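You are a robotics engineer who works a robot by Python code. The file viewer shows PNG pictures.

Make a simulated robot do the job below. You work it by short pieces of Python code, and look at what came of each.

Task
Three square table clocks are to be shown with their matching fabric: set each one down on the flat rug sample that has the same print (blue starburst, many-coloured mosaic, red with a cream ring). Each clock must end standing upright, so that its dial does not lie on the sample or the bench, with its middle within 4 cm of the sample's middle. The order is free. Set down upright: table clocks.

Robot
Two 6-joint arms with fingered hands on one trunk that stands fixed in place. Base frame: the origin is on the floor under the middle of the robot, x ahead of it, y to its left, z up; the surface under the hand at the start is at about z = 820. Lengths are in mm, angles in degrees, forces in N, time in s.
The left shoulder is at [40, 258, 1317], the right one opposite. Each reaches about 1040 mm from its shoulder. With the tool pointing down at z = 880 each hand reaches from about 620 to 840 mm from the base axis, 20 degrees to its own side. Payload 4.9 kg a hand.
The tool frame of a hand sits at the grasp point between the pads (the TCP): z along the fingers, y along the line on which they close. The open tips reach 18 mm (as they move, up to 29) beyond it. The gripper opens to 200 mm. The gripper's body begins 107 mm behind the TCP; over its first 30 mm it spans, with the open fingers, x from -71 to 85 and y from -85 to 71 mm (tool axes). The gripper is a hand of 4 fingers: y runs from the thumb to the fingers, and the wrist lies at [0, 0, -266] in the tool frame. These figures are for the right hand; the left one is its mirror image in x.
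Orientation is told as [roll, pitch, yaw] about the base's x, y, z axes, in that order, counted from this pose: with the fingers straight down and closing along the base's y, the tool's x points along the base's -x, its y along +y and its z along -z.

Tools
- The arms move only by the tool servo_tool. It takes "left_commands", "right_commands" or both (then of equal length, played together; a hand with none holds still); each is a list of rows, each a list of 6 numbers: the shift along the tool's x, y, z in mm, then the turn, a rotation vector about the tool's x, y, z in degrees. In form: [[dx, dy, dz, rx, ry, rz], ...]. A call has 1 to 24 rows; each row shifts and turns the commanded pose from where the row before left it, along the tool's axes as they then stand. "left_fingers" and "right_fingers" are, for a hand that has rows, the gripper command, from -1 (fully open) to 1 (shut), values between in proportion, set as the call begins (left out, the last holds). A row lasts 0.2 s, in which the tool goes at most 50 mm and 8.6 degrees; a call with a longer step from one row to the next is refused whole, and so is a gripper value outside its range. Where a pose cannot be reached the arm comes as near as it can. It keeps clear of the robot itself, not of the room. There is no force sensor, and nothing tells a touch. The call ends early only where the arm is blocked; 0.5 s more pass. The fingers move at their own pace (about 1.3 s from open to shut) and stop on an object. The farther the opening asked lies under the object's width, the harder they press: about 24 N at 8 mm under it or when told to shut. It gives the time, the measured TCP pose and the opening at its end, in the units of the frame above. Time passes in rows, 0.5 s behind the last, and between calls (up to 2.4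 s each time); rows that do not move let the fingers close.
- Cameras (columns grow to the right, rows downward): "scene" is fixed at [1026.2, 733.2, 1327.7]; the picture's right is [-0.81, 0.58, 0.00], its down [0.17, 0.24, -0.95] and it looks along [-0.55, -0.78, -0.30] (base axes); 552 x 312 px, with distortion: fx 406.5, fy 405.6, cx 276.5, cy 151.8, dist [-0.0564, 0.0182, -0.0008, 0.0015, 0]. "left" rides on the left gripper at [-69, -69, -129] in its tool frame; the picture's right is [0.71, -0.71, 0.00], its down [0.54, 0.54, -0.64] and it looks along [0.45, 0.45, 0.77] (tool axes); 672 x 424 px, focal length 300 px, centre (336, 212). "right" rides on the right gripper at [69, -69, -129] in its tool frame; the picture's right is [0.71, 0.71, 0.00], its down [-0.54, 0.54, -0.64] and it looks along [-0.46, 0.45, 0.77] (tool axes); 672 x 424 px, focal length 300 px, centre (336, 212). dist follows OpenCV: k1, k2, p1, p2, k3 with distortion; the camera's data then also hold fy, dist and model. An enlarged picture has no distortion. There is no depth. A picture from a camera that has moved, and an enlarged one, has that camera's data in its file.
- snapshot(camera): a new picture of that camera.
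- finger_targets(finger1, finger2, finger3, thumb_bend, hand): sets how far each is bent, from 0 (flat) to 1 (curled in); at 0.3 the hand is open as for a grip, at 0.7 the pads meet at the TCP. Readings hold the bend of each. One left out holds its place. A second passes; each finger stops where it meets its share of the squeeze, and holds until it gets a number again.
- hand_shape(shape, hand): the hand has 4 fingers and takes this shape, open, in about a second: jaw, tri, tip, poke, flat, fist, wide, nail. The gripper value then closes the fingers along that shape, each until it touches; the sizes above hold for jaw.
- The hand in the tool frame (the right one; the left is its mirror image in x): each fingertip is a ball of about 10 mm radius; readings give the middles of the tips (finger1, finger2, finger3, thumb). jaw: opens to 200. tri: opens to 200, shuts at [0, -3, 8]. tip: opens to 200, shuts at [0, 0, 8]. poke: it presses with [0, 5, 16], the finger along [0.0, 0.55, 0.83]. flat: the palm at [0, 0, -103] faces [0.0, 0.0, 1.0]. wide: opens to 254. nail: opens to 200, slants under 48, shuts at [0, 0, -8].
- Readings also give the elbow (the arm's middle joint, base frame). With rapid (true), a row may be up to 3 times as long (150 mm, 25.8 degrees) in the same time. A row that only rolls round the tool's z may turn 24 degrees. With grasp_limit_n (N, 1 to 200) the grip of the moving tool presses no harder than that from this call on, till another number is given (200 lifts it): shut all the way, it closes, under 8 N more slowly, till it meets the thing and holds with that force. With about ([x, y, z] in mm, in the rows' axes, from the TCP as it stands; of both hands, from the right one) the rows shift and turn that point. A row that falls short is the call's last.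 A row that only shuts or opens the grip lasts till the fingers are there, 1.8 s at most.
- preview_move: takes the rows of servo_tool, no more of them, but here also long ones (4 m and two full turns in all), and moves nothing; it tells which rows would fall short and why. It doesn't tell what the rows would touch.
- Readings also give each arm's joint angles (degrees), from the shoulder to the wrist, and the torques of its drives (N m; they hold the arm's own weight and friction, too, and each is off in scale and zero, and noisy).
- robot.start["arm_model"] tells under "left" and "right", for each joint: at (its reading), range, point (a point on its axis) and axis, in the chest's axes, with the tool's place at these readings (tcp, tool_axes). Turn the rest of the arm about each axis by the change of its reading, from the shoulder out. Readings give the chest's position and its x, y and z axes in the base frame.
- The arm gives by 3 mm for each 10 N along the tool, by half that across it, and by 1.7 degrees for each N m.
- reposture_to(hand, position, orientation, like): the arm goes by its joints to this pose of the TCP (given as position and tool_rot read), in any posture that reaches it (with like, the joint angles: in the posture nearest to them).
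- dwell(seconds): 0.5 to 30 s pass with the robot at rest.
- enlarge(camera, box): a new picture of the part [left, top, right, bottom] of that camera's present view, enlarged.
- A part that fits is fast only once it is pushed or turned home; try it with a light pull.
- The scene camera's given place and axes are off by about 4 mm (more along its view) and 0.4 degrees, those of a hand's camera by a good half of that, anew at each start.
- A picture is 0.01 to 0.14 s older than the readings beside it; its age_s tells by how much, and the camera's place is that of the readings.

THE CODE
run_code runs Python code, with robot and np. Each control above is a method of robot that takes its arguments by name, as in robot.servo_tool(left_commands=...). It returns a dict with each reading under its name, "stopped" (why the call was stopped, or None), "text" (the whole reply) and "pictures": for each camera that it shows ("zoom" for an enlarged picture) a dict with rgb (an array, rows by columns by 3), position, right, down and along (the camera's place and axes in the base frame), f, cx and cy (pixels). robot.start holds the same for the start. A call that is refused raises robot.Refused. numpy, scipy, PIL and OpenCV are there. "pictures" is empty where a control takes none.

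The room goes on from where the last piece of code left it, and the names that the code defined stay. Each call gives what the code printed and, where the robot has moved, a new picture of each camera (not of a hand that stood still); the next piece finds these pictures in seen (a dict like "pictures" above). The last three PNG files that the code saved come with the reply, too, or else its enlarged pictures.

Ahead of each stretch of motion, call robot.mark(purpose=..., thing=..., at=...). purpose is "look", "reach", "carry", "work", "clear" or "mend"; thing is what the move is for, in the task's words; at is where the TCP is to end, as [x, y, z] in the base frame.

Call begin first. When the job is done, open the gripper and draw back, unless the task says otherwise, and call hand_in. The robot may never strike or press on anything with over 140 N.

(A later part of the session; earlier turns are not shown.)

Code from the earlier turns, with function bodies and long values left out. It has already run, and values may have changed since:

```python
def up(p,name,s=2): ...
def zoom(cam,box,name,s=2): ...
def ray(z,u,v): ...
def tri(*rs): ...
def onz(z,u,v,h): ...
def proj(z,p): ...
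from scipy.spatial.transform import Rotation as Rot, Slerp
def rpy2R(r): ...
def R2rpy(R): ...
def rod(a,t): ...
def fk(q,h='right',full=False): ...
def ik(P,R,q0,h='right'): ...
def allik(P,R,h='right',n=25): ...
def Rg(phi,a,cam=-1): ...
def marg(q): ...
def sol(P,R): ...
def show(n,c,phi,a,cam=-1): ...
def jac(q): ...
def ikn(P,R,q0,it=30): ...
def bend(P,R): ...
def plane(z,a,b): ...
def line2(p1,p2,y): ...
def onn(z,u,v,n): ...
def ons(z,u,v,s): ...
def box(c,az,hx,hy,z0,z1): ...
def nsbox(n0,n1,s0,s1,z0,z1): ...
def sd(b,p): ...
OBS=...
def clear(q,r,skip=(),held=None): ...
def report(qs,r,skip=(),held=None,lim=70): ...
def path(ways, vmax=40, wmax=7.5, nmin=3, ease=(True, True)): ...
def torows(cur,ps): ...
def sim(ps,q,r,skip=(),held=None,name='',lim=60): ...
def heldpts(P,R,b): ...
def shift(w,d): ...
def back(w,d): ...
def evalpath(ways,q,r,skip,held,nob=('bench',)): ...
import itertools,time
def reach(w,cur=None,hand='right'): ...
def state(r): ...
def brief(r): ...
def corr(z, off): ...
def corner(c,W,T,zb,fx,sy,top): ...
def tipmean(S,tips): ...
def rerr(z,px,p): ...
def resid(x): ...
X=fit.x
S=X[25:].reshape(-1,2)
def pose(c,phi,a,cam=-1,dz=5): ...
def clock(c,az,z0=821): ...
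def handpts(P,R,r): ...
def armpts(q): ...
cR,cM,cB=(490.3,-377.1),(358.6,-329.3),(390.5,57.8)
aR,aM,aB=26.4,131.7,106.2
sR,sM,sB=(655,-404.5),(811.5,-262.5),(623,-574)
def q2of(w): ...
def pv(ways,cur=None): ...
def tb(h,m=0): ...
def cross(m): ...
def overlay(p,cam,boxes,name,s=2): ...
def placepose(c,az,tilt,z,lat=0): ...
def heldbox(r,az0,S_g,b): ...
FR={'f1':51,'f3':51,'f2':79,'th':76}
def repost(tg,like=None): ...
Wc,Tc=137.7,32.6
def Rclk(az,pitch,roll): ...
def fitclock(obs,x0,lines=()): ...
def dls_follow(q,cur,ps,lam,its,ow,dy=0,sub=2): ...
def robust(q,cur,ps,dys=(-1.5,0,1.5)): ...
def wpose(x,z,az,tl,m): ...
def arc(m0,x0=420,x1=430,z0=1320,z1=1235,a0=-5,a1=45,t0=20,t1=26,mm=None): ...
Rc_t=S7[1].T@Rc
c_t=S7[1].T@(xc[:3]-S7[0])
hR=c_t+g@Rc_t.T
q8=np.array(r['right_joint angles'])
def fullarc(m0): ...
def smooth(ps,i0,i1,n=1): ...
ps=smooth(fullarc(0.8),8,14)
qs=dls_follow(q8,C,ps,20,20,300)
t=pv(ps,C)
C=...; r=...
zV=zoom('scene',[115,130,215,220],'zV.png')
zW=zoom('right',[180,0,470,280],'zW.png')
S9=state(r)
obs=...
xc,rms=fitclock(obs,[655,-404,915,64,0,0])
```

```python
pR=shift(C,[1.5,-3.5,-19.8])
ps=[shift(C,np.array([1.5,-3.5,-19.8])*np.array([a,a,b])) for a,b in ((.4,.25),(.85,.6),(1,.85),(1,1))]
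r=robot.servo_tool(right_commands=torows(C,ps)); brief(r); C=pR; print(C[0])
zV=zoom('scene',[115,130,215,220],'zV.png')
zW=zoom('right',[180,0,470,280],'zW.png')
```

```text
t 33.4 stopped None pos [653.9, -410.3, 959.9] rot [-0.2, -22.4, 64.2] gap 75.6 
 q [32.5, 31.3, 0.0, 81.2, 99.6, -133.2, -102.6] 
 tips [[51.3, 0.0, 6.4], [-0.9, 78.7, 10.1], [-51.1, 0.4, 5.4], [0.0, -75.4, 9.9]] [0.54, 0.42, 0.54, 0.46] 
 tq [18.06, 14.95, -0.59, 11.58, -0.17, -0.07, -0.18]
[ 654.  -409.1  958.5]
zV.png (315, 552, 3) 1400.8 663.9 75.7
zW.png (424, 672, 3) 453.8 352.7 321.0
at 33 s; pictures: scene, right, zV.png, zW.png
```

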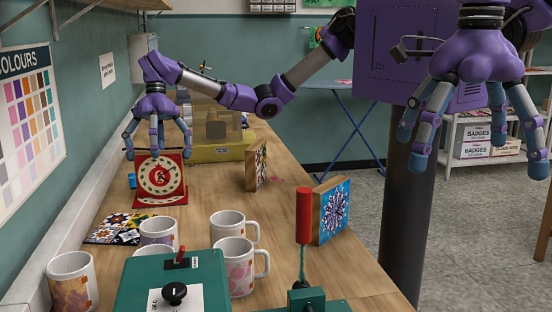

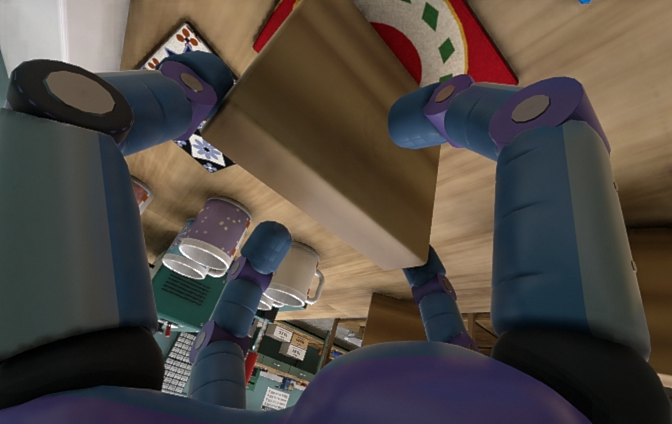

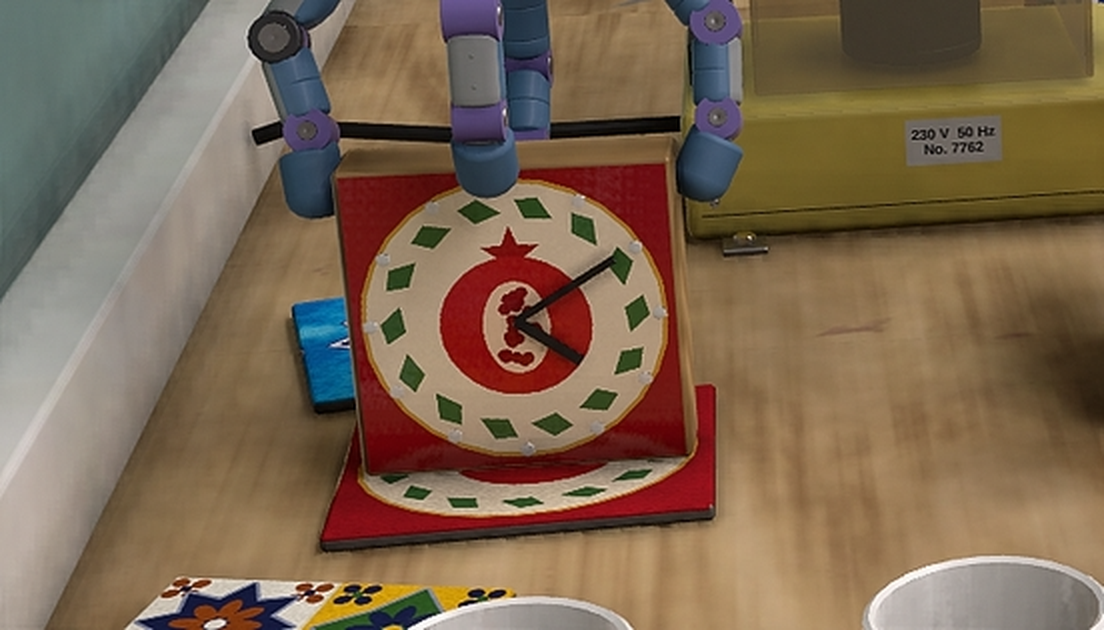

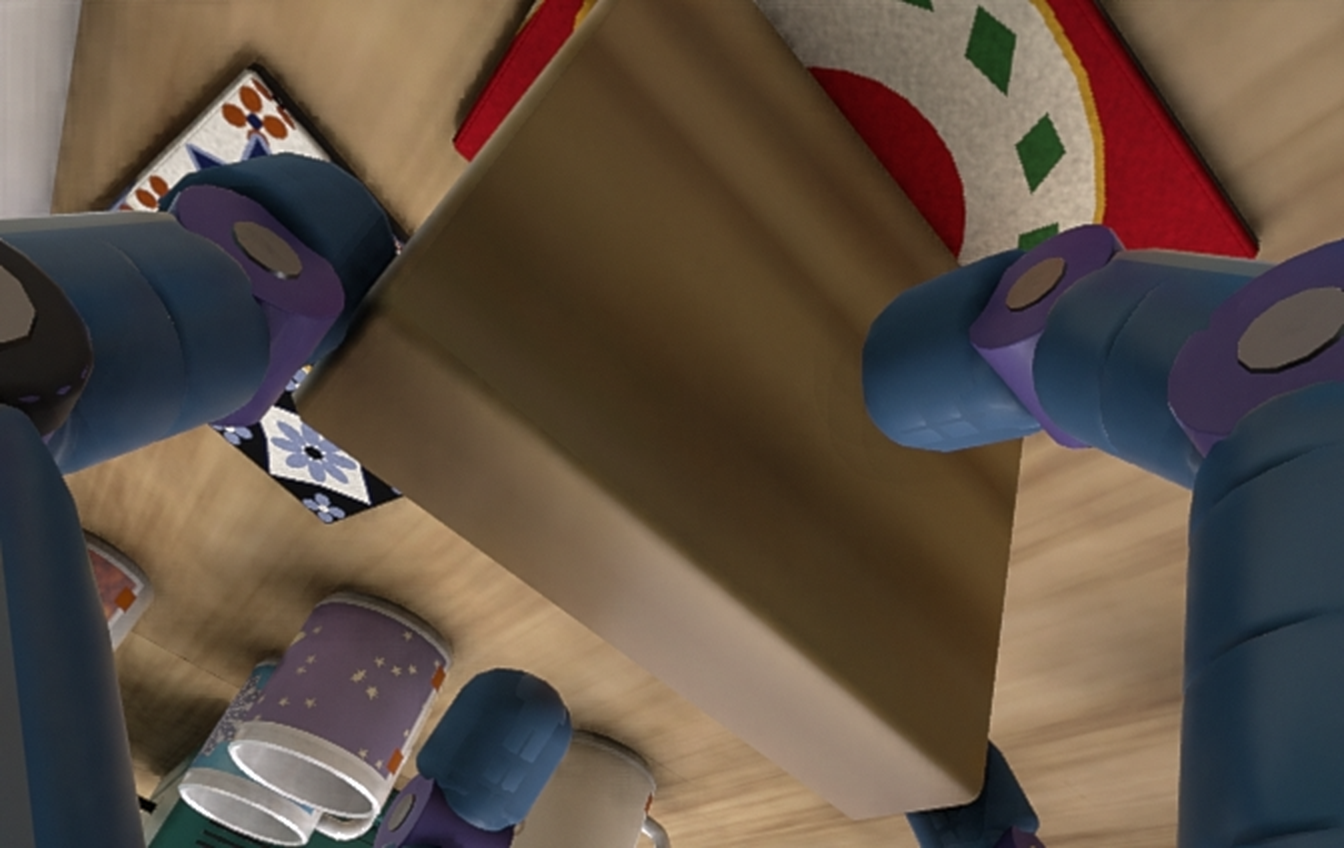

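```python
q10=np.array(r['right_joint angles'])
OBS['red']=clock((654.5,-404),64,826.6)
TM=21
gM=pose((*cM,930),aM,TM,dz=8); qgM,e=ikn(*gM,[-1,52,0,124,137,-148,-127]); print(qgM,clear(qgM,92))
preM=pose((cM[0]+6,cM[1]-3,985),aM-3,TM,dz=8); qpM,e=ikn(*preM,qgM); print(qpM,{k:v for k,v in clear(qpM,92).items() if v[0]<70})
def evalpath(ways,q,r,skip,held,nob=('bench',),q2max=72,i0=0,i1=0):
    ps=path(ways,vmax=25,wmax=6,ease=(False,False)); mc=999;mm=999;who=None
    for i,(P,R) in enumerate(ps):
        q,e=ikn(P,R,q,12)
        if e>1 or q[1]>q2max: return -99,-99,len(ps),None,q
        if i>=i0 and i<len(ps)-i1:
            c=clear(q,r,tuple(skip)+nob,held); k=min(c,key=lambda k:c[k][0])
            if c[k][0]<mc: mc=c[k][0];who=(k,c[k][1],i)
        mm=min(mm,marg(q).min())
    return mc,round(mm),len(ps),who,q
res=[];t0=time.time()
lift=shift(C,[-3,2,48])
for (x1,y1,a1,t1),(x2,y2,a2,t2),z in itertools.product([(560,y,a,t) for y in (-370,-340,-310) for a in (55,70) for t in (22,28)],[(440,y,a,t) for y in (-330,-305,-280) for a in (75,90,105) for t in (22,27)],(1000,)):
    rr=evalpath([C,lift,pose((x1,y1,z+10),a1,t1,dz=8),pose((x2,y2,z),a2,t2,dz=8),preM],q10,92,(),None,i0=2)
    res.append((round(min(rr[0],rr[1]*2.2)),(x1,y1,a1,t1),(x2,y2,a2,t2),rr[:4]))
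res.sort(key=lambda a:-a[0]); print(*res[:14],sep='\n'); print(time.time()-t0)
```

```text
[  -1.3   49.8    0.   122.1  137.3 -149.7 -126.7] {'bench': (65, 'f1'), 'trunk': (338, 'cam'), 'wall': (354, 'cam'), 'shelf': (235, 'fore'), 'brk1': (324, 'fore'), 'brk2': (278, 'fore'), 'mach': (140, 'elbow'), 'cover': (40, 'elbow'), 'mug1': (337, 'th'), 'mug2': (281, 'th'), 'mug2h': (316, 'th'), 'mug3': (406, 'th'), 'mug3h': (442, 'th'), 'lever': (427, 'th'), 'press': (477, 'th'), 'red': (97, 'cam'), 'mos': (12, 'f2'), 'blu': (278, 'f3')}
[   3.    57.4    0.   123.8  144.6 -146.1 -122.1] {'cover': (47, 'elbow'), 'mos': (22, 'f2')}
(20, (560, -310, 55, 22), (440, -330, 90, 22), (20, 18, 21, ('mos', 'f2', 18)))
(20, (560, -310, 55, 28), (440, -330, 90, 22), (20, 18, 21, ('cover', 'elbow', 8)))
(20, (560, -310, 55, 28), (440, -330, 90, 27), (20, 18, 21, ('cover', 'elbow', 8)))
(20, (560, -310, 55, 28), (440, -305, 75, 22), (20, 17, 22, ('mos', 'f2', 19)))
(19, (560, -340, 55, 22), (440, -305, 75, 22), (19, 17, 21, ('mos', 'f2', 18)))
(19, (560, -340, 55, 22), (440, -305, 90, 22), (19, 18, 20, ('mos', 'f2', 18)))
(19, (560, -340, 70, 22), (440, -305, 90, 22), (19, 17, 19, ('cover', 'elbow', 8)))
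(19, (560, -310, 55, 22), (440, -330, 90, 27), (19, 18, 21, ('mos', 'f2', 18)))
(19, (560, -310, 55, 22), (440, -305, 90, 22), (19, 18, 21, ('mos', 'f2', 19)))
(19, (560, -310, 55, 28), (440, -330, 105, 22), (19, 10, 21, ('cover', 'elbow', 8)))
(19, (560, -310, 55, 28), (440, -305, 90, 22), (19, 18, 21, ('mos', 'f2', 19)))
(19, (560, -310, 55, 28), (440, -305, 90, 27), (19, 18, 21, ('mos', 'f2', 19)))
(19, (560, -310, 55, 28), (440, -280, 75, 22), (19, 15, 22, ('mos', 'f2', 20)))
(19, (560, -310, 70, 22), (440, -305, 90, 22), (19, 11, 19, ('mos', 'f2', 16)))
15.277082681655884
at 33 s; pictures: none, as the robot has not moved
```

```python
preM=pose((cM[0]+5,cM[1]-2,992),aM-3,TM,dz=8)
ways=[C,shift(C,[-4,3,48]),pose((560,-320,1010),58,22,dz=8),pose((445,-318,1005),86,22,dz=8),preM]
ps=smooth(path(ways,vmax=38,wmax=7.5),2,6)
qs=sim(ps,q10,92,name='to mosaic')
for q,p in zip(qs,ps):
    c=clear(q,92); print(p[0].round(),q.round(),{k:v for k,v in c.items() if v[0]<45})
print(pv(ps,C)); print(robust(q10,C,ps,dys=(0,)))
```

```text
to mosaic 17 rows, ik err 0.0
  clear {'cover': (21, 'elbow', 6), 'red': (10, 'f2', 0), 'mos': (26, 'f2', 13)}
  qmin [   2.4   31.5    0.    81.4  101.1 -146.1 -122.9] qmax [  34.7   62.7    0.   124.4  145.8 -123.8  -72. ] margin [68.4 54.5 19.6 18.2 17.9 49.1] maxstep [5.  7.  0.  7.9 4.1 6.7 9.2]
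[ 654. -409.  970.] [  33.   31.    0.   81.  101. -135. -101.] {'cover': (41, 'elbow'), 'red': (10, 'f2')}
[ 652. -408.  995.] [  35.   32.    0.   83.  105. -139.  -96.] {'cover': (40, 'elbow'), 'red': (21, 'th')}
[ 633. -385. 1008.] [  32.   33.    0.   90.  109. -142.  -87.] {'cover': (37, 'elbow'), 'red': (25, 'th')}
[ 609. -359. 1015.] [  28.   33.    0.   98.  111. -143.  -79.] {'cover': (39, 'elbow'), 'red': (32, 'th')}
[ 580. -336. 1017.] [  24.   34.    0.  106.  113. -143.  -73.] {'cover': (41, 'elbow'), 'red': (34, 'th')}
[ 546. -325. 1017.] [  19.   37.    0.  112.  115. -141.  -72.] {'cover': (31, 'elbow'), 'red': (34, 'th')}
[ 509. -322. 1016.] [  14.   44.    0.  117.  118. -134.  -78.] {'cover': (21, 'elbow'), 'red': (34, 'th'), 'mos': (41, 'f2')}
[ 480. -321. 1015.] [  11.   51.    0.  120.  121. -128.  -86.] {'cover': (28, 'elbow'), 'red': (43, 'th'), 'mos': (37, 'f2')}
[ 457. -321. 1013.] [   8.   56.    0.  121.  124. -124.  -94.] {'cover': (40, 'elbow'), 'mos': (36, 'f2')}
[ 440. -321. 1012.] [   6.   58.    0.  122.  127. -124. -101.] {'mos': (35, 'f2')}
[ 423. -322. 1010.] [   5.   60.    0.  122.  130. -125. -107.] {'mos': (33, 'f2')}
[ 406. -323. 1009.] [   4.   62.    0.  123.  133. -126. -113.] {'mos': (31, 'f2')}
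[ 390. -325. 1006.] [   3.   63.    0.  124.  136. -128. -118.] {'mos': (29, 'f2')}
[ 377. -328. 1004.] [   2.   62.    0.  124.  138. -132. -122.] {'mos': (26, 'f2')}
[ 369. -331. 1001.] [   3.   61.    0.  124.  142. -138. -123.] {'mos': (27, 'f2')}
[ 366. -333. 1000.] [   3.   59.    0.  124.  144. -143. -122.] {'mos': (28, 'f2')}
[ 365. -334.  999.] [   4.   58.    0.  124.  146. -146. -121.] {'mos': (28, 'f2')}
every row is in reach
['XXXXXXXXXXXX']
at 33 s; pictures: scene
```

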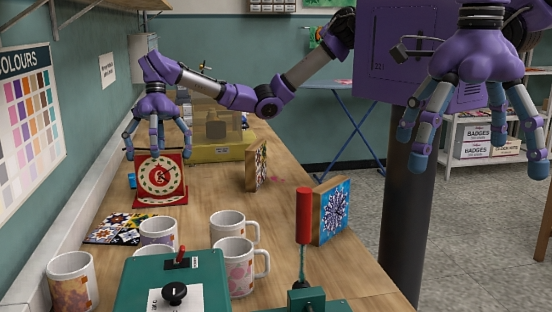

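```python
up1=shift(C,[-5,5,46])
robot.mark(purpose='clear',thing='red table clock with a cream ring',at=[float(v) for v in up1[0].round()])
ps=[C,C]+path([C,up1],vmax=25,ease=(True,False))
r=robot.servo_tool(right_commands=torows(C,ps),right_fingers=-0.66); brief(r); C=up1
ways=[C,pose((565,-312,1010),57,22,dz=8),pose((445,-305,1005),84,22,dz=8),preM]
ps=smooth(path(ways,vmax=38,wmax=7.5),1,9)
qs=sim(ps,np.array(r['right_joint angles']),92,name='to mosaic'); t=pv(ps,C); print(t)
mincl=min(v[0] for q in qs for v in clear(q,92).values()); print(mincl)
if r['stopped'] is None and r['right_finger_gap']>155 and t.startswith('every') and mincl>=19:
    robot.mark(purpose='reach',thing='many-coloured mosaic table clock',at=[float(v) for v in gM[0].round()])
    r=robot.servo_tool(right_commands=torows(C,ps)); brief(r); C=preM; print(C[0],R2rpy(C[1]))
overlay(robot.snapshot(camera='right')['pictures']['right'],'h',[OBS['mos'],OBS['blu']],'ov.png')
z=robot.enlarge(camera='scene',box=[120,100,300,215])['pictures']['zoom']
overlay(z,'s',[OBS['red'],OBS['mos']],'ov2.png')
```

```text
t 35.9 stopped None pos [650.7, -403.2, 1004.3] rot [-0.1, -22.3, 64.0] gap 166.2 
 q [35.1, 31.9, 0.0, 84.0, 106.8, -141.4, -93.4] 
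 tips [[91.6, 0.1, 8.2], [0.6, 92.7, 9.0], [-91.3, -0.5, 8.6], [0.6, -93.3, 7.6]] [0.37, 0.37, 0.37, 0.37] 
 tq [20.35, 13.03, -0.88, 13.33, 0.66, 0.66, -0.21]
to mosaic 16 rows, ik err 0.0
  clear {'cover': (27, 'elbow', 5), 'red': (24, 'th', 0), 'mos': (26, 'f2', 12)}
  qmin [   2.1   31.1    0.    86.9  107.5 -146.1 -122.4] qmax [  33.6   61.9    0.   125.3  145.8 -126.6  -69.6] margin [68.1 54.1 18.7 18.2 17.9 49.6] maxstep [4.4 6.3 0.  7.2 3.6 6.  8.1]
every row is in reach
24
t 39.4 stopped None pos [366.0, -334.1, 1000.7] rot [-0.1, -20.9, 128.5] gap 166.2 
 q [3.2, 59.3, 0.0, 124.2, 144.8, -143.8, -123.1] 
 tips [[91.6, 0.1, 8.2], [0.6, 92.7, 9.0], [-91.3, -0.5, 8.6], [0.6, -93.3, 7.6]] [0.37, 0.37, 0.37, 0.37] 
 tq [11.11, 19.43, -0.66, 7.87, 0.7, 0.51, -0.23]
[ 365.4 -333.5  999.5] [  0.  -21.  128.7]
at 39 s; pictures: scene, right, ov.png, ov2.png
```

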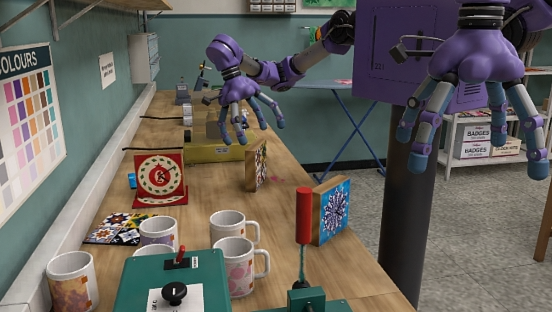

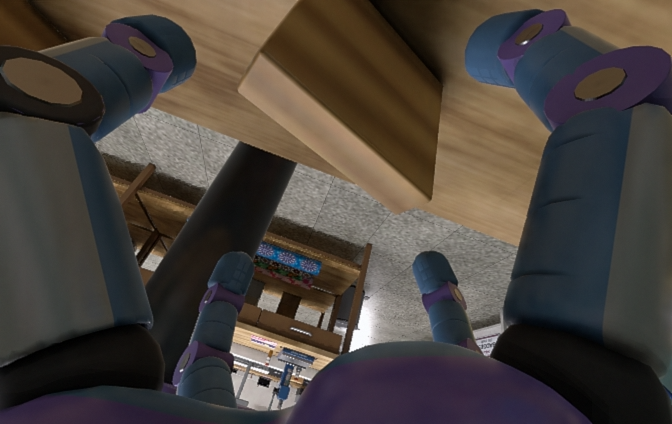

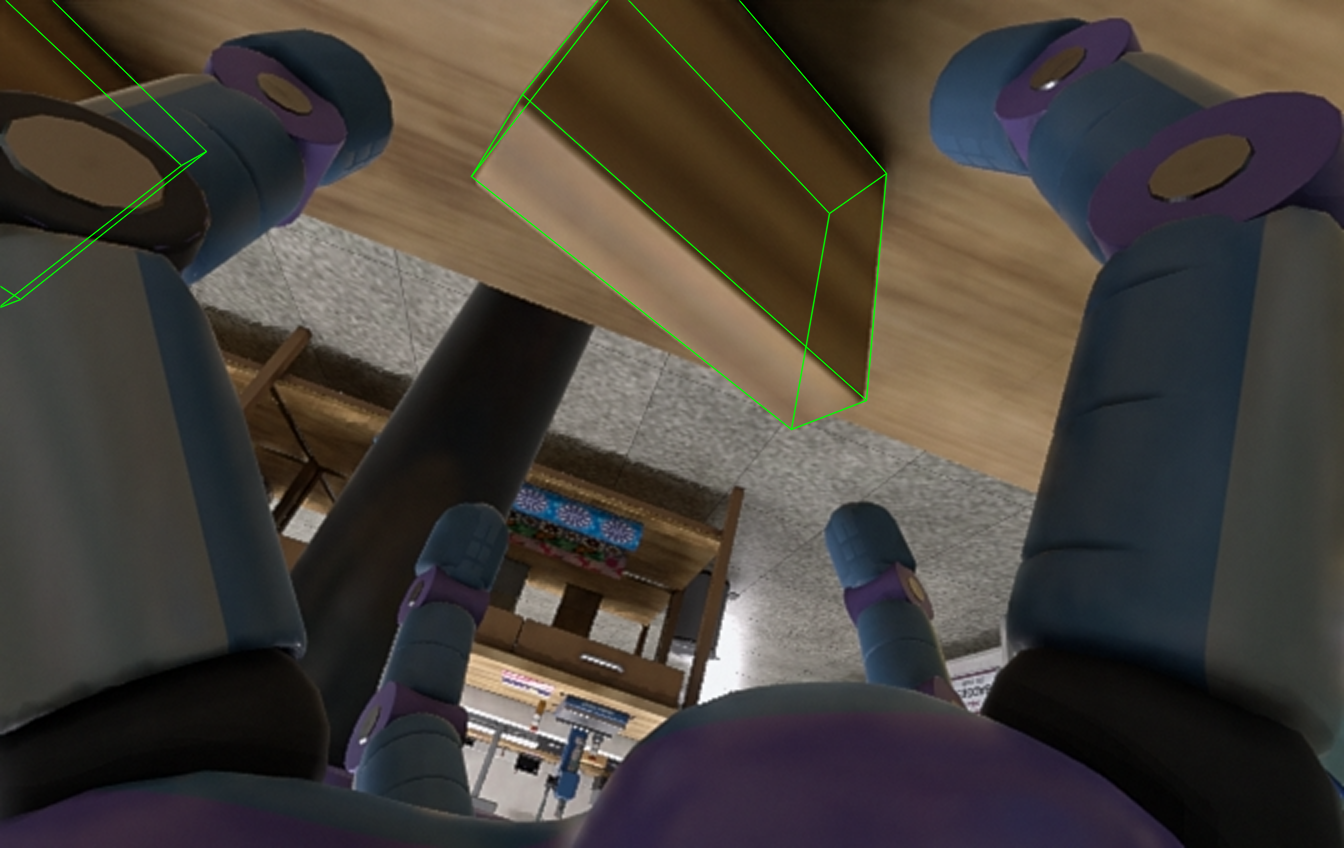

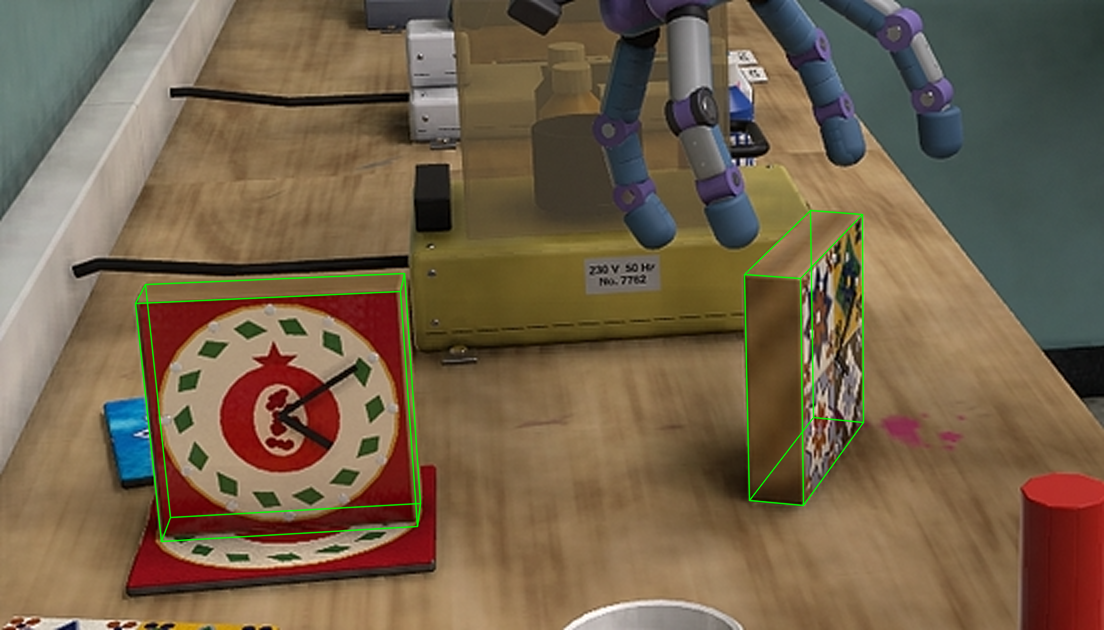

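```python
gM=pose((cM[0]-.5,cM[1]+.5,929),aM,TM,dz=8)
ps=path([C,pose((cM[0],cM[1],965),aM-.3,TM,dz=8),gM],vmax=25)
qs=sim(ps,np.array(r['right_joint angles']),92,name='down')
r=robot.servo_tool(right_commands=torows(C,ps)); brief(r); C=gM; print(C[0])
if r['stopped'] is None and np.linalg.norm(np.array(r['right_position'])-gM[0])<4:
    r=robot.finger_targets(finger2=0.7,thumb_bend=0.7,hand='right'); brief(r)
overlay(robot.snapshot(camera='right')['pictures']['right'],'h',[OBS['mos']],'ov.png')
z=robot.enlarge(camera='scene',box=[200,110,310,200])['pictures']['zoom']
overlay(z,'s',[OBS['mos']],'ov2.png')
```

```text
down 6 rows, ik err 0.0
  clear {'cover': (38, 'elbow', 2), 'mos': (11, 'th', 3)}
  qmin [  -1.5   49.7    0.   122.2  137.1 -150.3 -126.8] qmax [   3.    57.4    0.   124.2  145.3 -146.7 -121.7] margin [64.5 72.7 19.8 18.7 13.7 45.2] maxstep [1.4 2.9 0.  0.7 2.6 2.1 1.6]
t 41.0 stopped None pos [359.9, -332.0, 936.3] rot [-0.1, -21.3, 132.0] gap 166.2 
 q [-1.6, 50.0, 0.0, 122.0, 137.1, -149.0, -127.6] 
 tips [[91.6, 0.1, 8.2], [0.6, 92.7, 9.0], [-91.3, -0.5, 8.6], [0.6, -93.3, 7.6]] [0.37, 0.37, 0.37, 0.37] 
 tq [10.37, 17.71, 0.9, 10.22, 0.65, 0.72, -0.31]
[ 360.  -330.9  936.5]
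t 42.3 stopped None pos [360.7, -332.0, 937.9] rot [-0.1, -21.3, 132.1] gap 100.6 
 q [-1.5, 50.1, 0.0, 122.1, 137.4, -149.2, -127.3] 
 tips [[91.6, 0.1, 8.2], [0.3, 87.2, 13.7], [-91.3, -0.5, 8.6], [0.3, -69.7, 17.4]] [0.37, 0.39, 0.37, 0.58] 
 tq [10.03, 17.2, -0.63, 9.29, 0.41, 0.07, -0.09]
at 42 s; pictures: scene, right, ov.png, ov2.png
```

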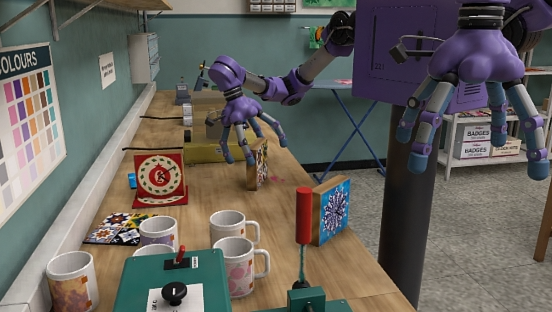

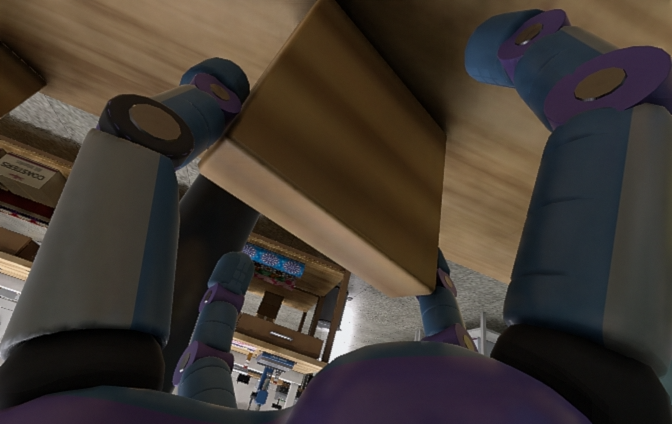

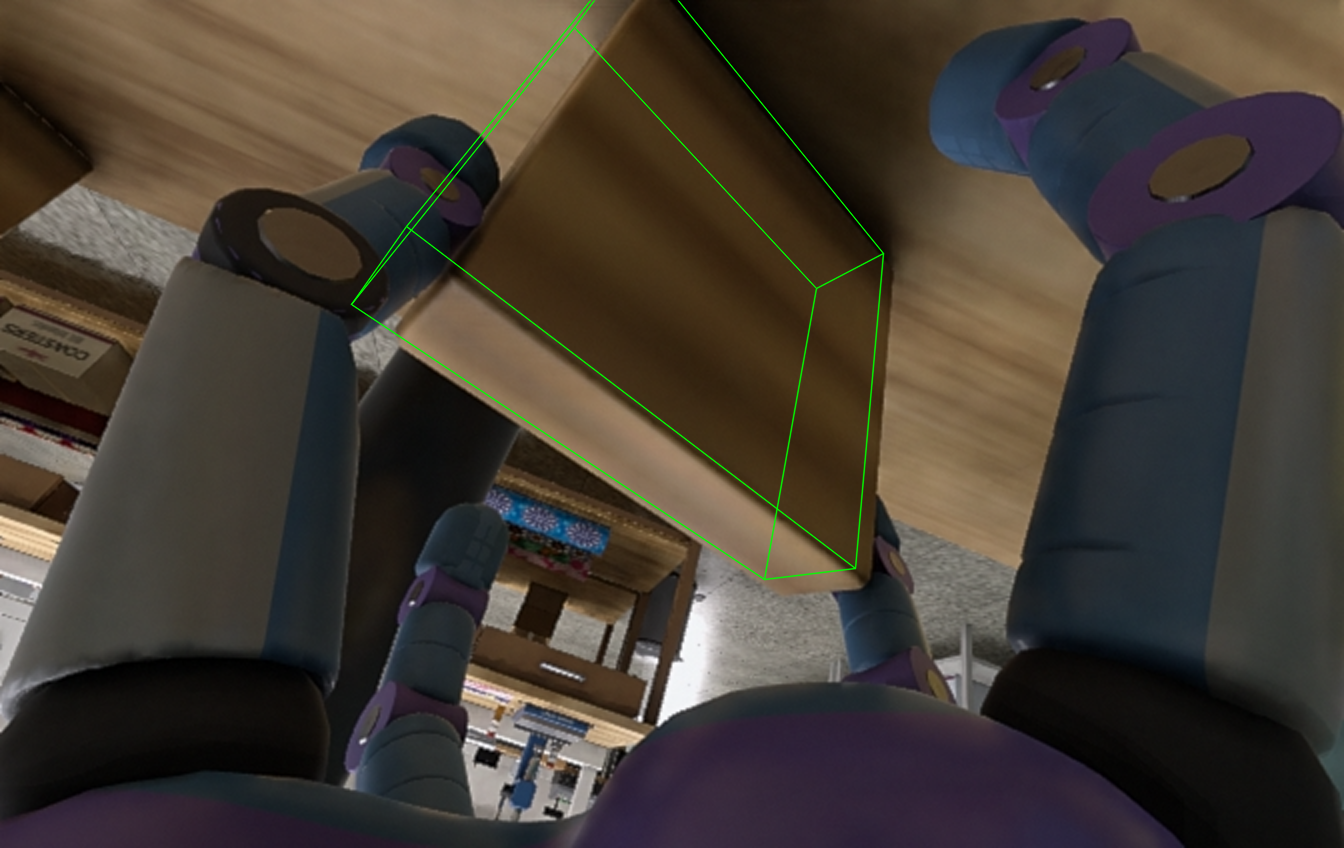

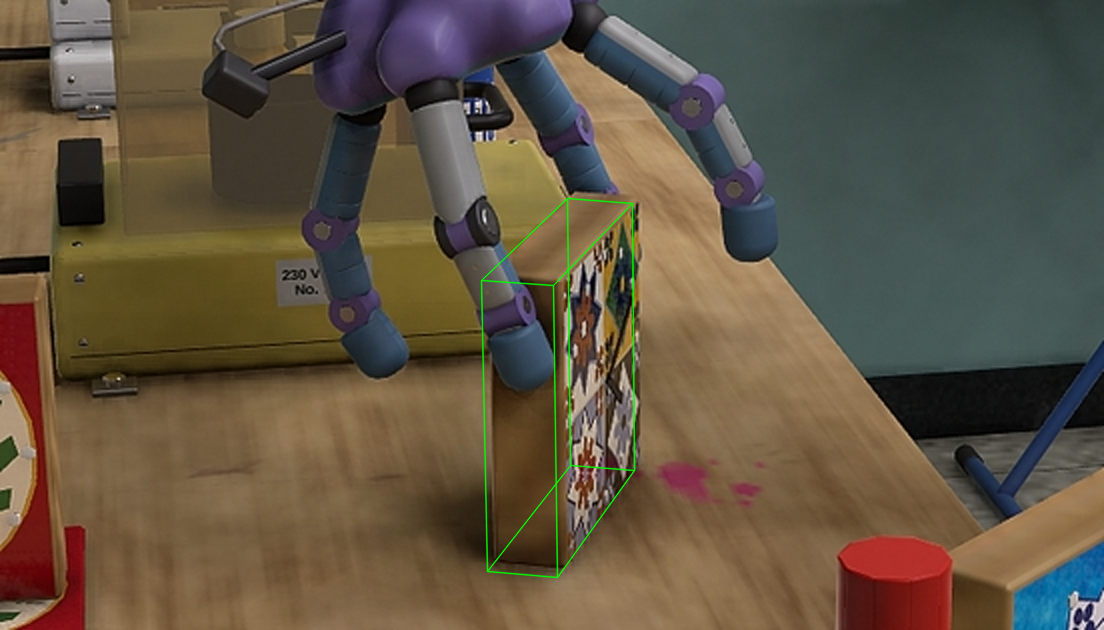

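```python
S11=state(r); q11=np.array(r['right_joint angles'])
lM=np.array([-np.sin(np.radians(aM)),np.cos(np.radians(aM))])
bM=clock(np.array(cM)+9*lM,aM); hM=heldpts(*S11,bM)
cM_t=S11[1].T@(bM['c']-S11[0]); print(cM_t)
FM={'f1':92,'f3':92,'f2':87,'th':70}
def cpose(c,az,tl,ct):
    R=Rg(az,tl); return np.array(c,float)-R@ct,R
zc=826.6+69
endM=cpose((sM[0]-4,sM[1]+1,zc+18),50,TM,cM_t)
lift=shift(gM,[3,1,22])
res=[];t0=time.time()
for (x1,y1,a1),(x2,y2,a2),(y3,a3),z in itertools.product(((405,-315,105),(415,-305,95),(405,-300,100)),((490,-260,62),(490,-240,62),(490,-260,45),(490,-240,45),(490,-280,60)),((-215,40),(-235,40),(-215,50),(-235,28)),(zc+22,zc+35)):
    rr=evalpath([lift,cpose((x1,y1,z),a1,TM,cM_t),cpose((x2,y2,z),a2,TM,cM_t),cpose((640,y3,z),a3,TM,cM_t),endM],q11,FM,('mos','trunk','wall'),hM)
    res.append((round(min(rr[0],rr[1]*2.5)),(x1,y1,a1),(x2,y2,a2),(y3,a3),z,rr[:4]))
res.sort(key=lambda a:-a[0]); print(*res[:12],sep='\n'); print(time.time()-t0)
```

```text
[14.2  8.8 45.9]
(34, (405, -300, 100), (490, -260, 62), (-215, 40), 917.6, (34, 14, 25, ('cover', 'elbow', 3)))
(34, (405, -300, 100), (490, -260, 62), (-235, 40), 917.6, (34, 16, 25, ('cover', 'elbow', 3)))
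(34, (405, -300, 100), (490, -260, 62), (-235, 28), 917.6, (34, 16, 26, ('cover', 'elbow', 3)))
(34, (405, -300, 100), (490, -240, 62), (-235, 28), 917.6, (34, 14, 26, ('cover', 'elbow', 3)))
(34, (405, -300, 100), (490, -280, 60), (-215, 40), 917.6, (34, 15, 26, ('red', 'th', 13)))
(34, (405, -300, 100), (490, -280, 60), (-215, 50), 917.6, (34, 14, 26, ('cover', 'elbow', 2)))
(33, (415, -305, 95), (490, -260, 62), (-235, 28), 917.6, (33, 17, 26, ('cover', 'elbow', 5)))
(33, (415, -305, 95), (490, -240, 62), (-235, 28), 917.6, (33, 14, 26, ('cover', 'elbow', 5)))
(33, (405, -300, 100), (490, -260, 45), (-215, 40), 917.6, (33, 14, 28, ('cover', 'elbow', 2)))
(33, (405, -300, 100), (490, -260, 45), (-235, 40), 917.6, (33, 14, 28, ('cover', 'elbow', 2)))
(33, (405, -300, 100), (490, -260, 45), (-215, 50), 917.6, (33, 14, 28, ('cover', 'elbow', 2)))
(33, (405, -300, 100), (490, -260, 45), (-235, 28), 917.6, (33, 14, 28, ('cover', 'elbow', 2)))
7.390203237533569
at 42 s; pictures: none, as the robot has not moved
```

```python
pM=cpose((sM[0]-3,sM[1]+1,zc),50,TM,cM_t)
robot.mark(purpose='carry',thing='many-coloured mosaic table clock',at=[float(v) for v in pM[0].round()])
lift=shift(gM,[3,1,24])
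r=robot.servo_tool(right_commands=torows(C,path([C,lift],vmax=20))); brief(r); C=lift
b=heldbox(r,aM,S11,bM)
overlay(robot.snapshot(camera='right')['pictures']['right'],'h',[b],'ov.png')
z=robot.enlarge(camera='scene',box=[200,110,310,200])['pictures']['zoom']
overlay(z,'s',[b],'ov2.png')
```

```text
t 43.6 stopped None pos [364.0, -329.4, 960.1] rot [-0.1, -21.2, 132.0] gap 99.8 
 q [1.4, 50.6, 0.0, 122.8, 144.4, -154.5, -120.5] 
 tips [[91.6, 0.1, 8.2], [1.8, 89.2, 14.9], [-91.3, -0.5, 8.6], [-0.2, -66.6, 17.7]] [0.37, 0.38, 0.37, 0.58] 
 tq [11.8, 17.5, -0.23, 8.9, 0.83, 0.77, -0.32]
at 44 s; pictures: scene, right, ov.png, ov2.png
```

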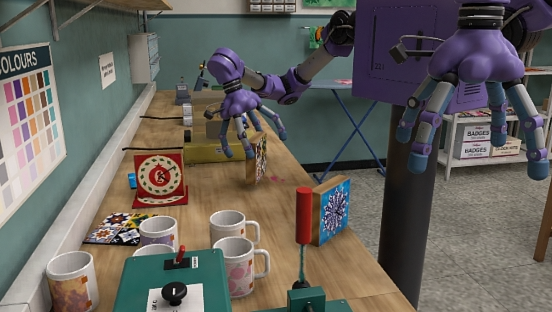

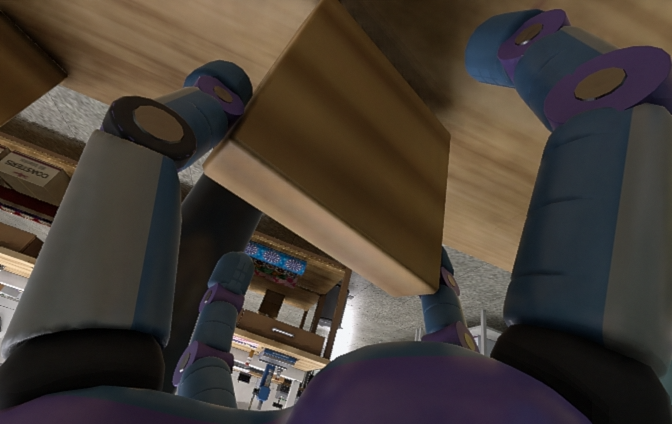

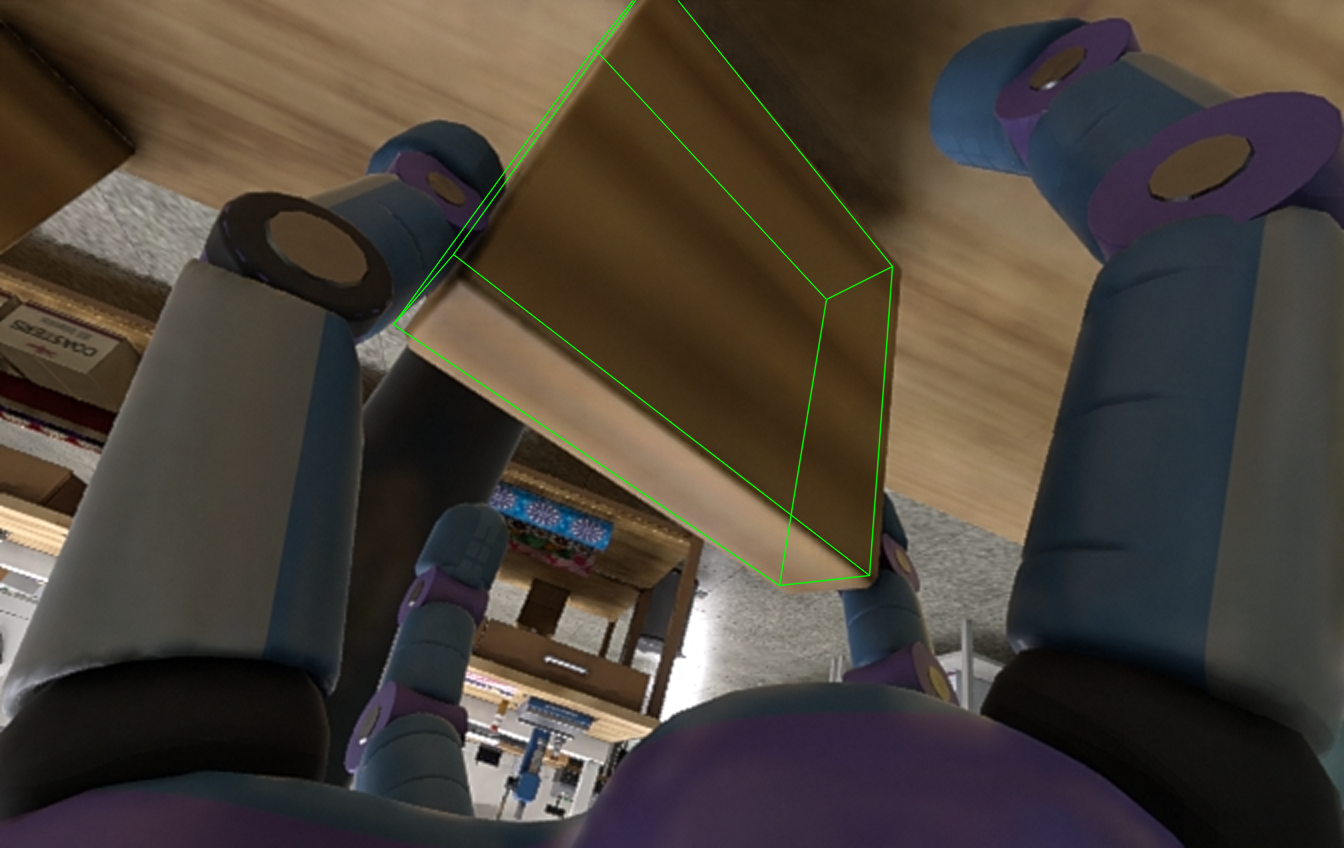

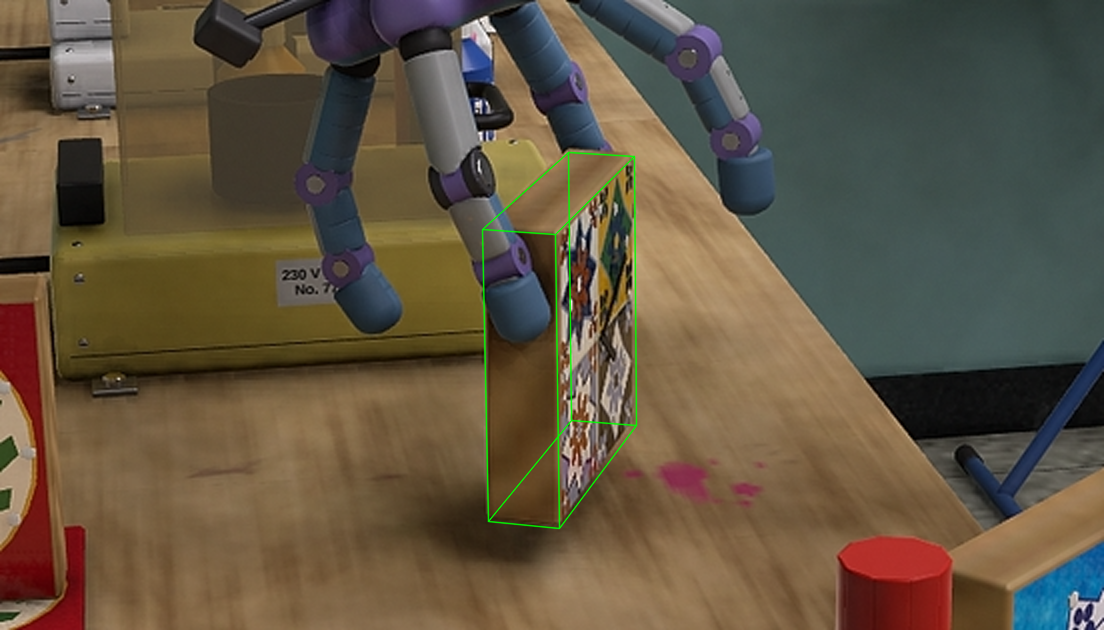

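```python
S12=state(r); q12=np.array(r['right_joint angles'])
cM_t=cM_t+[0,2.5,0]; hM=hM+[0,2.5,0]; FM={'f1':92,'f3':92,'f2':89,'th':67}
z=zc+24
endM=cpose((sM[0]-4,sM[1]+1,zc+17),50,TM,cM_t)
ways=[C,cpose((404,-304,z),100,TM,cM_t),cpose((490,-263,z),62,TM,cM_t),cpose((640,-232,z),40,TM,cM_t),endM]
ps=smooth(path(ways,vmax=42,wmax=7.5),1,20)
qs=sim(ps,q12,FM,('mos',),hM,'carry mosaic'); t=pv(ps,C); print(t,len(ps)); print(robust(q12,C,ps,dys=(0,)))
print(np.array(qs)[:,[1,4,5]].round().T)
```

```text
Traceback (most recent call last):
  File "code63", line 7, in <module>
    ps=smooth(path(ways,vmax=42,wmax=7.5),1,20)
  File "code54", line 7, in smooth
    P=(ps[i-1][0]+2*ps[i][0]+ps[i+1][0])/4
                             ~~^^^^^
IndexError: list index out of range
at 44 s; pictures: none, as the robot has not moved
```

```python
ps=path(ways,vmax=38,wmax=7.0); ps=smooth(ps,1,len(ps)-3)
qs=sim(ps,q12,FM,('mos',),hM,'carry mosaic'); t=pv(ps,C); print(t,len(ps)); print(robust(q12,C,ps,dys=(0,)))
print(np.array(qs)[:,[1,4,5]].round().T)
```

```text
carry mosaic 22 rows, ik err 0.0
  clear {'bench': (22, 'held', 21), 'trunk': (20, 'held', 21), 'wall': (35, 'th', 21), 'brk1': (54, 'fore', 21), 'cover': (33, 'elbow', 4), 'red': (38, 'f1', 16)}
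  qmin [   1.2    6.8    0.    50.1   59.1 -151.4 -121. ] qmax [  55.3   51.5    0.   122.9  142.  -113.9  -62.3] margin [67.2 29.8 21.1 22.  12.6 51. ] maxstep [ 5.7  6.5  0.  10.5  8.   5.4  8.2]
every row is in reach 22
['XXXXXXXXXXXX']
[[  51.   51.   51.   51.   50.   48.   46.   44.   40.   36.   31.   25.
    19.   13.   10.    8.    7.    7.    7.    7.    7.    8.]
 [ 142.  139.  135.  132.  129.  126.  123.  119.  116.  113.  109.  105.
    99.   91.   83.   76.   71.   67.   64.   62.   60.   59.]
 [-151. -147. -143. -139. -137. -135. -134. -134. -135. -137. -141. -145.
  -148. -148. -145. -140. -135. -130. -124. -119. -116. -114.]]
at 44 s; pictures: scene
```

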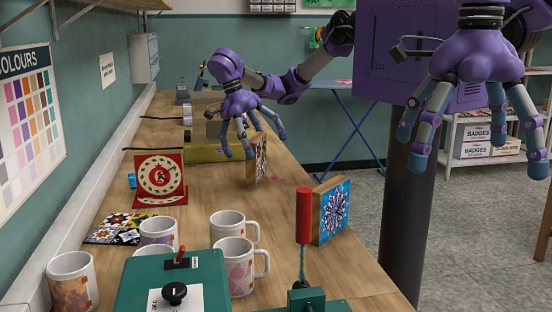

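```python
r=robot.servo_tool(right_commands=torows(C,ps)); brief(r); C=ps[-1]; print(C[0],R2rpy(C[1]))
zV=zoom('scene',[60,155,170,255],'zV.png')
zW=zoom('right',[180,0,480,310],'zW.png')
```

```text
t 48.4 stopped None pos [815.6, -271.6, 959.7] rot [0.1, -20.9, 49.7] gap 99.5 
 q [55.6, 7.6, 0.0, 49.7, 59.1, -113.9, -104.4] 
 tips [[91.6, 0.1, 8.2], [1.8, 89.2, 14.9], [-91.3, -0.5, 8.6], [-0.2, -66.6, 17.7]] [0.37, 0.38, 0.37, 0.59] 
 tq [28.37, 3.72, -0.22, 19.16, 0.77, 0.93, -0.14]
[ 814.1 -271.2  960.5] [  0. -21.  50.]
zV.png (315, 552, 3) 1247.9 779.8 -10.0
zW.png (424, 672, 3) 409.9 344.2 290.0
at 48 s; pictures: scene, right, zV.png, zW.png
```

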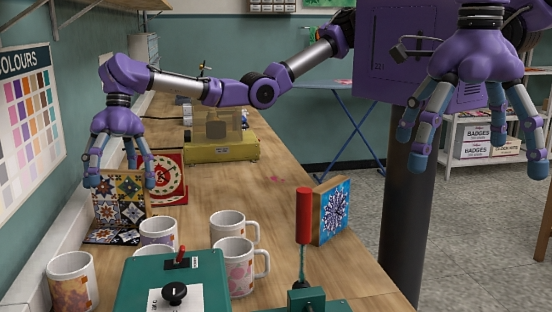

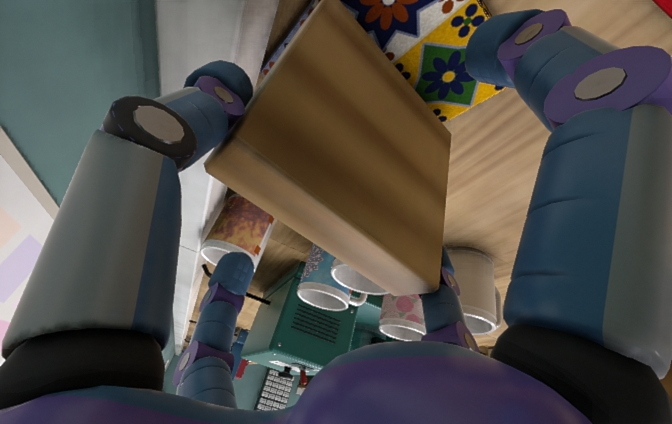

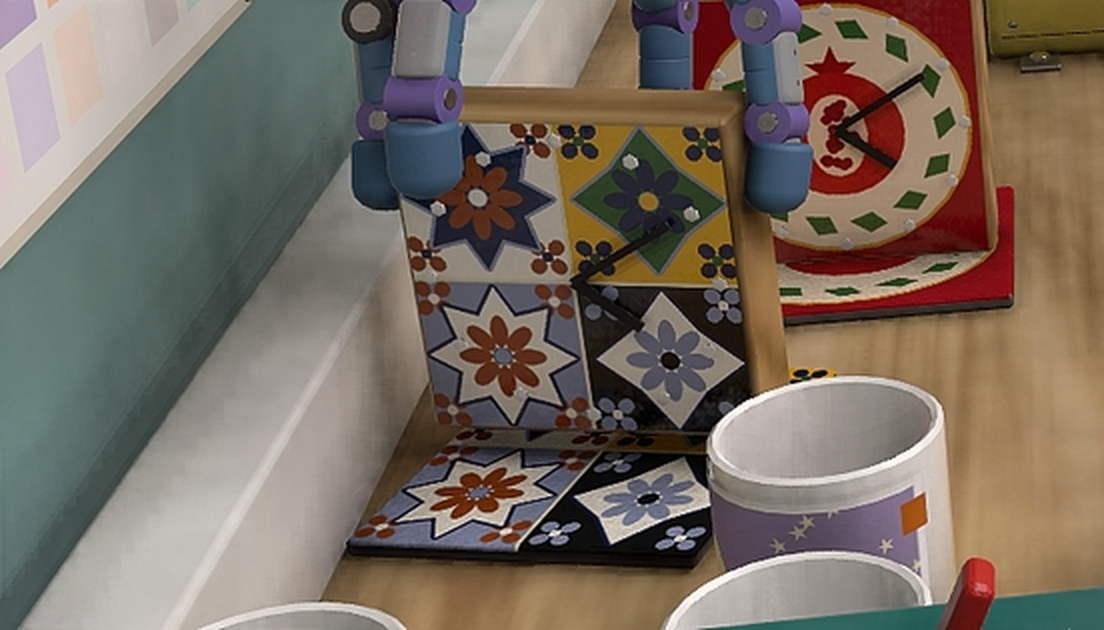

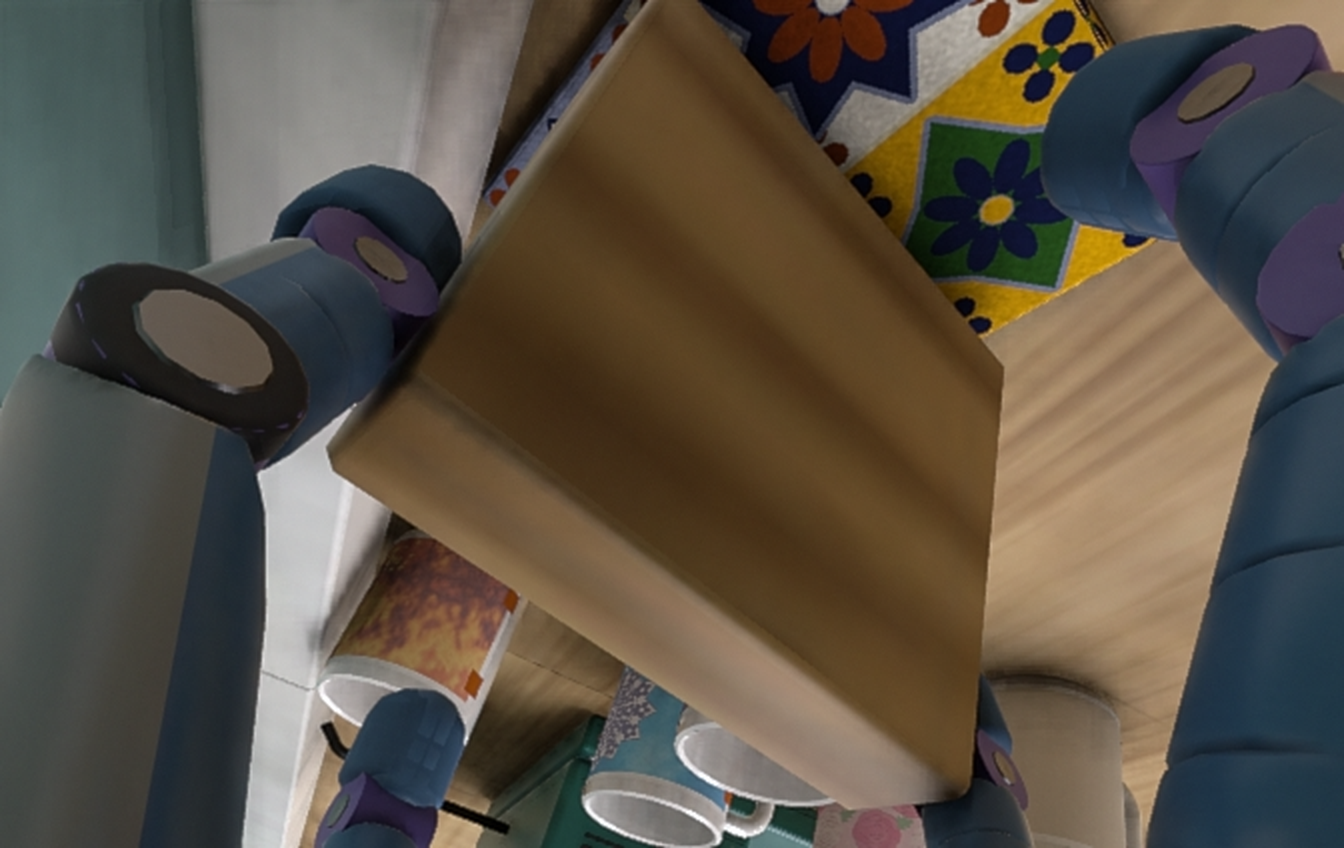

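```python
S13=state(r); q13=np.array(r['right_joint angles'])
obs=[(1,-1,0,zV,'s',(436,430)),(1,1,1,zV,'s',(721,122)),(-1,1,1,zV,'s',(745,91)),
     (1,-1,1,zW,'h',(325,465)),(-1,-1,1,zW,'h',(410,368)),(-1,1,1,zW,'h',(970,798)),(1,1,1,zW,'h',(850,811)),(-1,1,0,zW,'h',(1004,366))]
lines=[(((1,-1,0),(1,1,0)),zV,'s',(700,434)),(((1,-1,1),(1,1,1)),zV,'s',(470,120)),(((-1,1,0),(-1,1,1)),zV,'s',(788,370)),(((-1,-1,0),(-1,1,0)),zW,'h',(700,2))]
xc,rms=fitclock(obs,[808,-262,912,50,0,0],lines); print(xc,rms,'bottom',xc[2]-Wc/2)
print('predicted',S13[0]+S13[1]@cM_t, 'sample flowers',onz(corr(zW,X[6:12]),995,208,826.6),S[12])
```

```text
[ 807.2 -261.9  910.9   50.9    1.2    1. ] 0.9529368408669628 bottom 842.0830821629546
predicted [ 808.9 -261.8  911.8] sample flowers [ 759.  -270.   826.6] [ 759.2 -271. ]
at 48 s; pictures: none, as the robot has not moved
```

```python
d=np.array([2,-0.5,-17.5])
ps=[shift(C,d*np.array([a,a,b])) for a,b in ((.4,.25),(.85,.6),(1,.85),(1,1))]
r=robot.servo_tool(right_commands=torows(C,ps)); brief(r); C=ps[-1]; print(C[0])
zV=zoom('scene',[60,155,170,255],'zV.png')
zW=zoom('right',[180,0,480,310],'zW.png')
```

```text
t 49.6 stopped None pos [818.5, -271.5, 947.7] rot [-0.2, -21.0, 49.9] gap 99.4 
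 q [55.4, 7.5, 0.0, 48.0, 57.2, -110.8, -106.9] 
 tips [[91.6, 0.1, 8.2], [1.8, 89.2, 14.9], [-91.3, -0.5, 8.6], [-0.2, -66.6, 17.7]] [0.37, 0.38, 0.37, 0.59] 
 tq [25.3, 3.62, -0.71, 15.79, 0.14, 0.65, -0.35]
[ 816.1 -271.7  943. ]
zV.png (315, 552, 3) 1247.9 779.8 -10.0
zW.png (424, 672, 3) 409.9 344.2 290.0
at 50 s; pictures: scene, right, zV.png, zW.png
```

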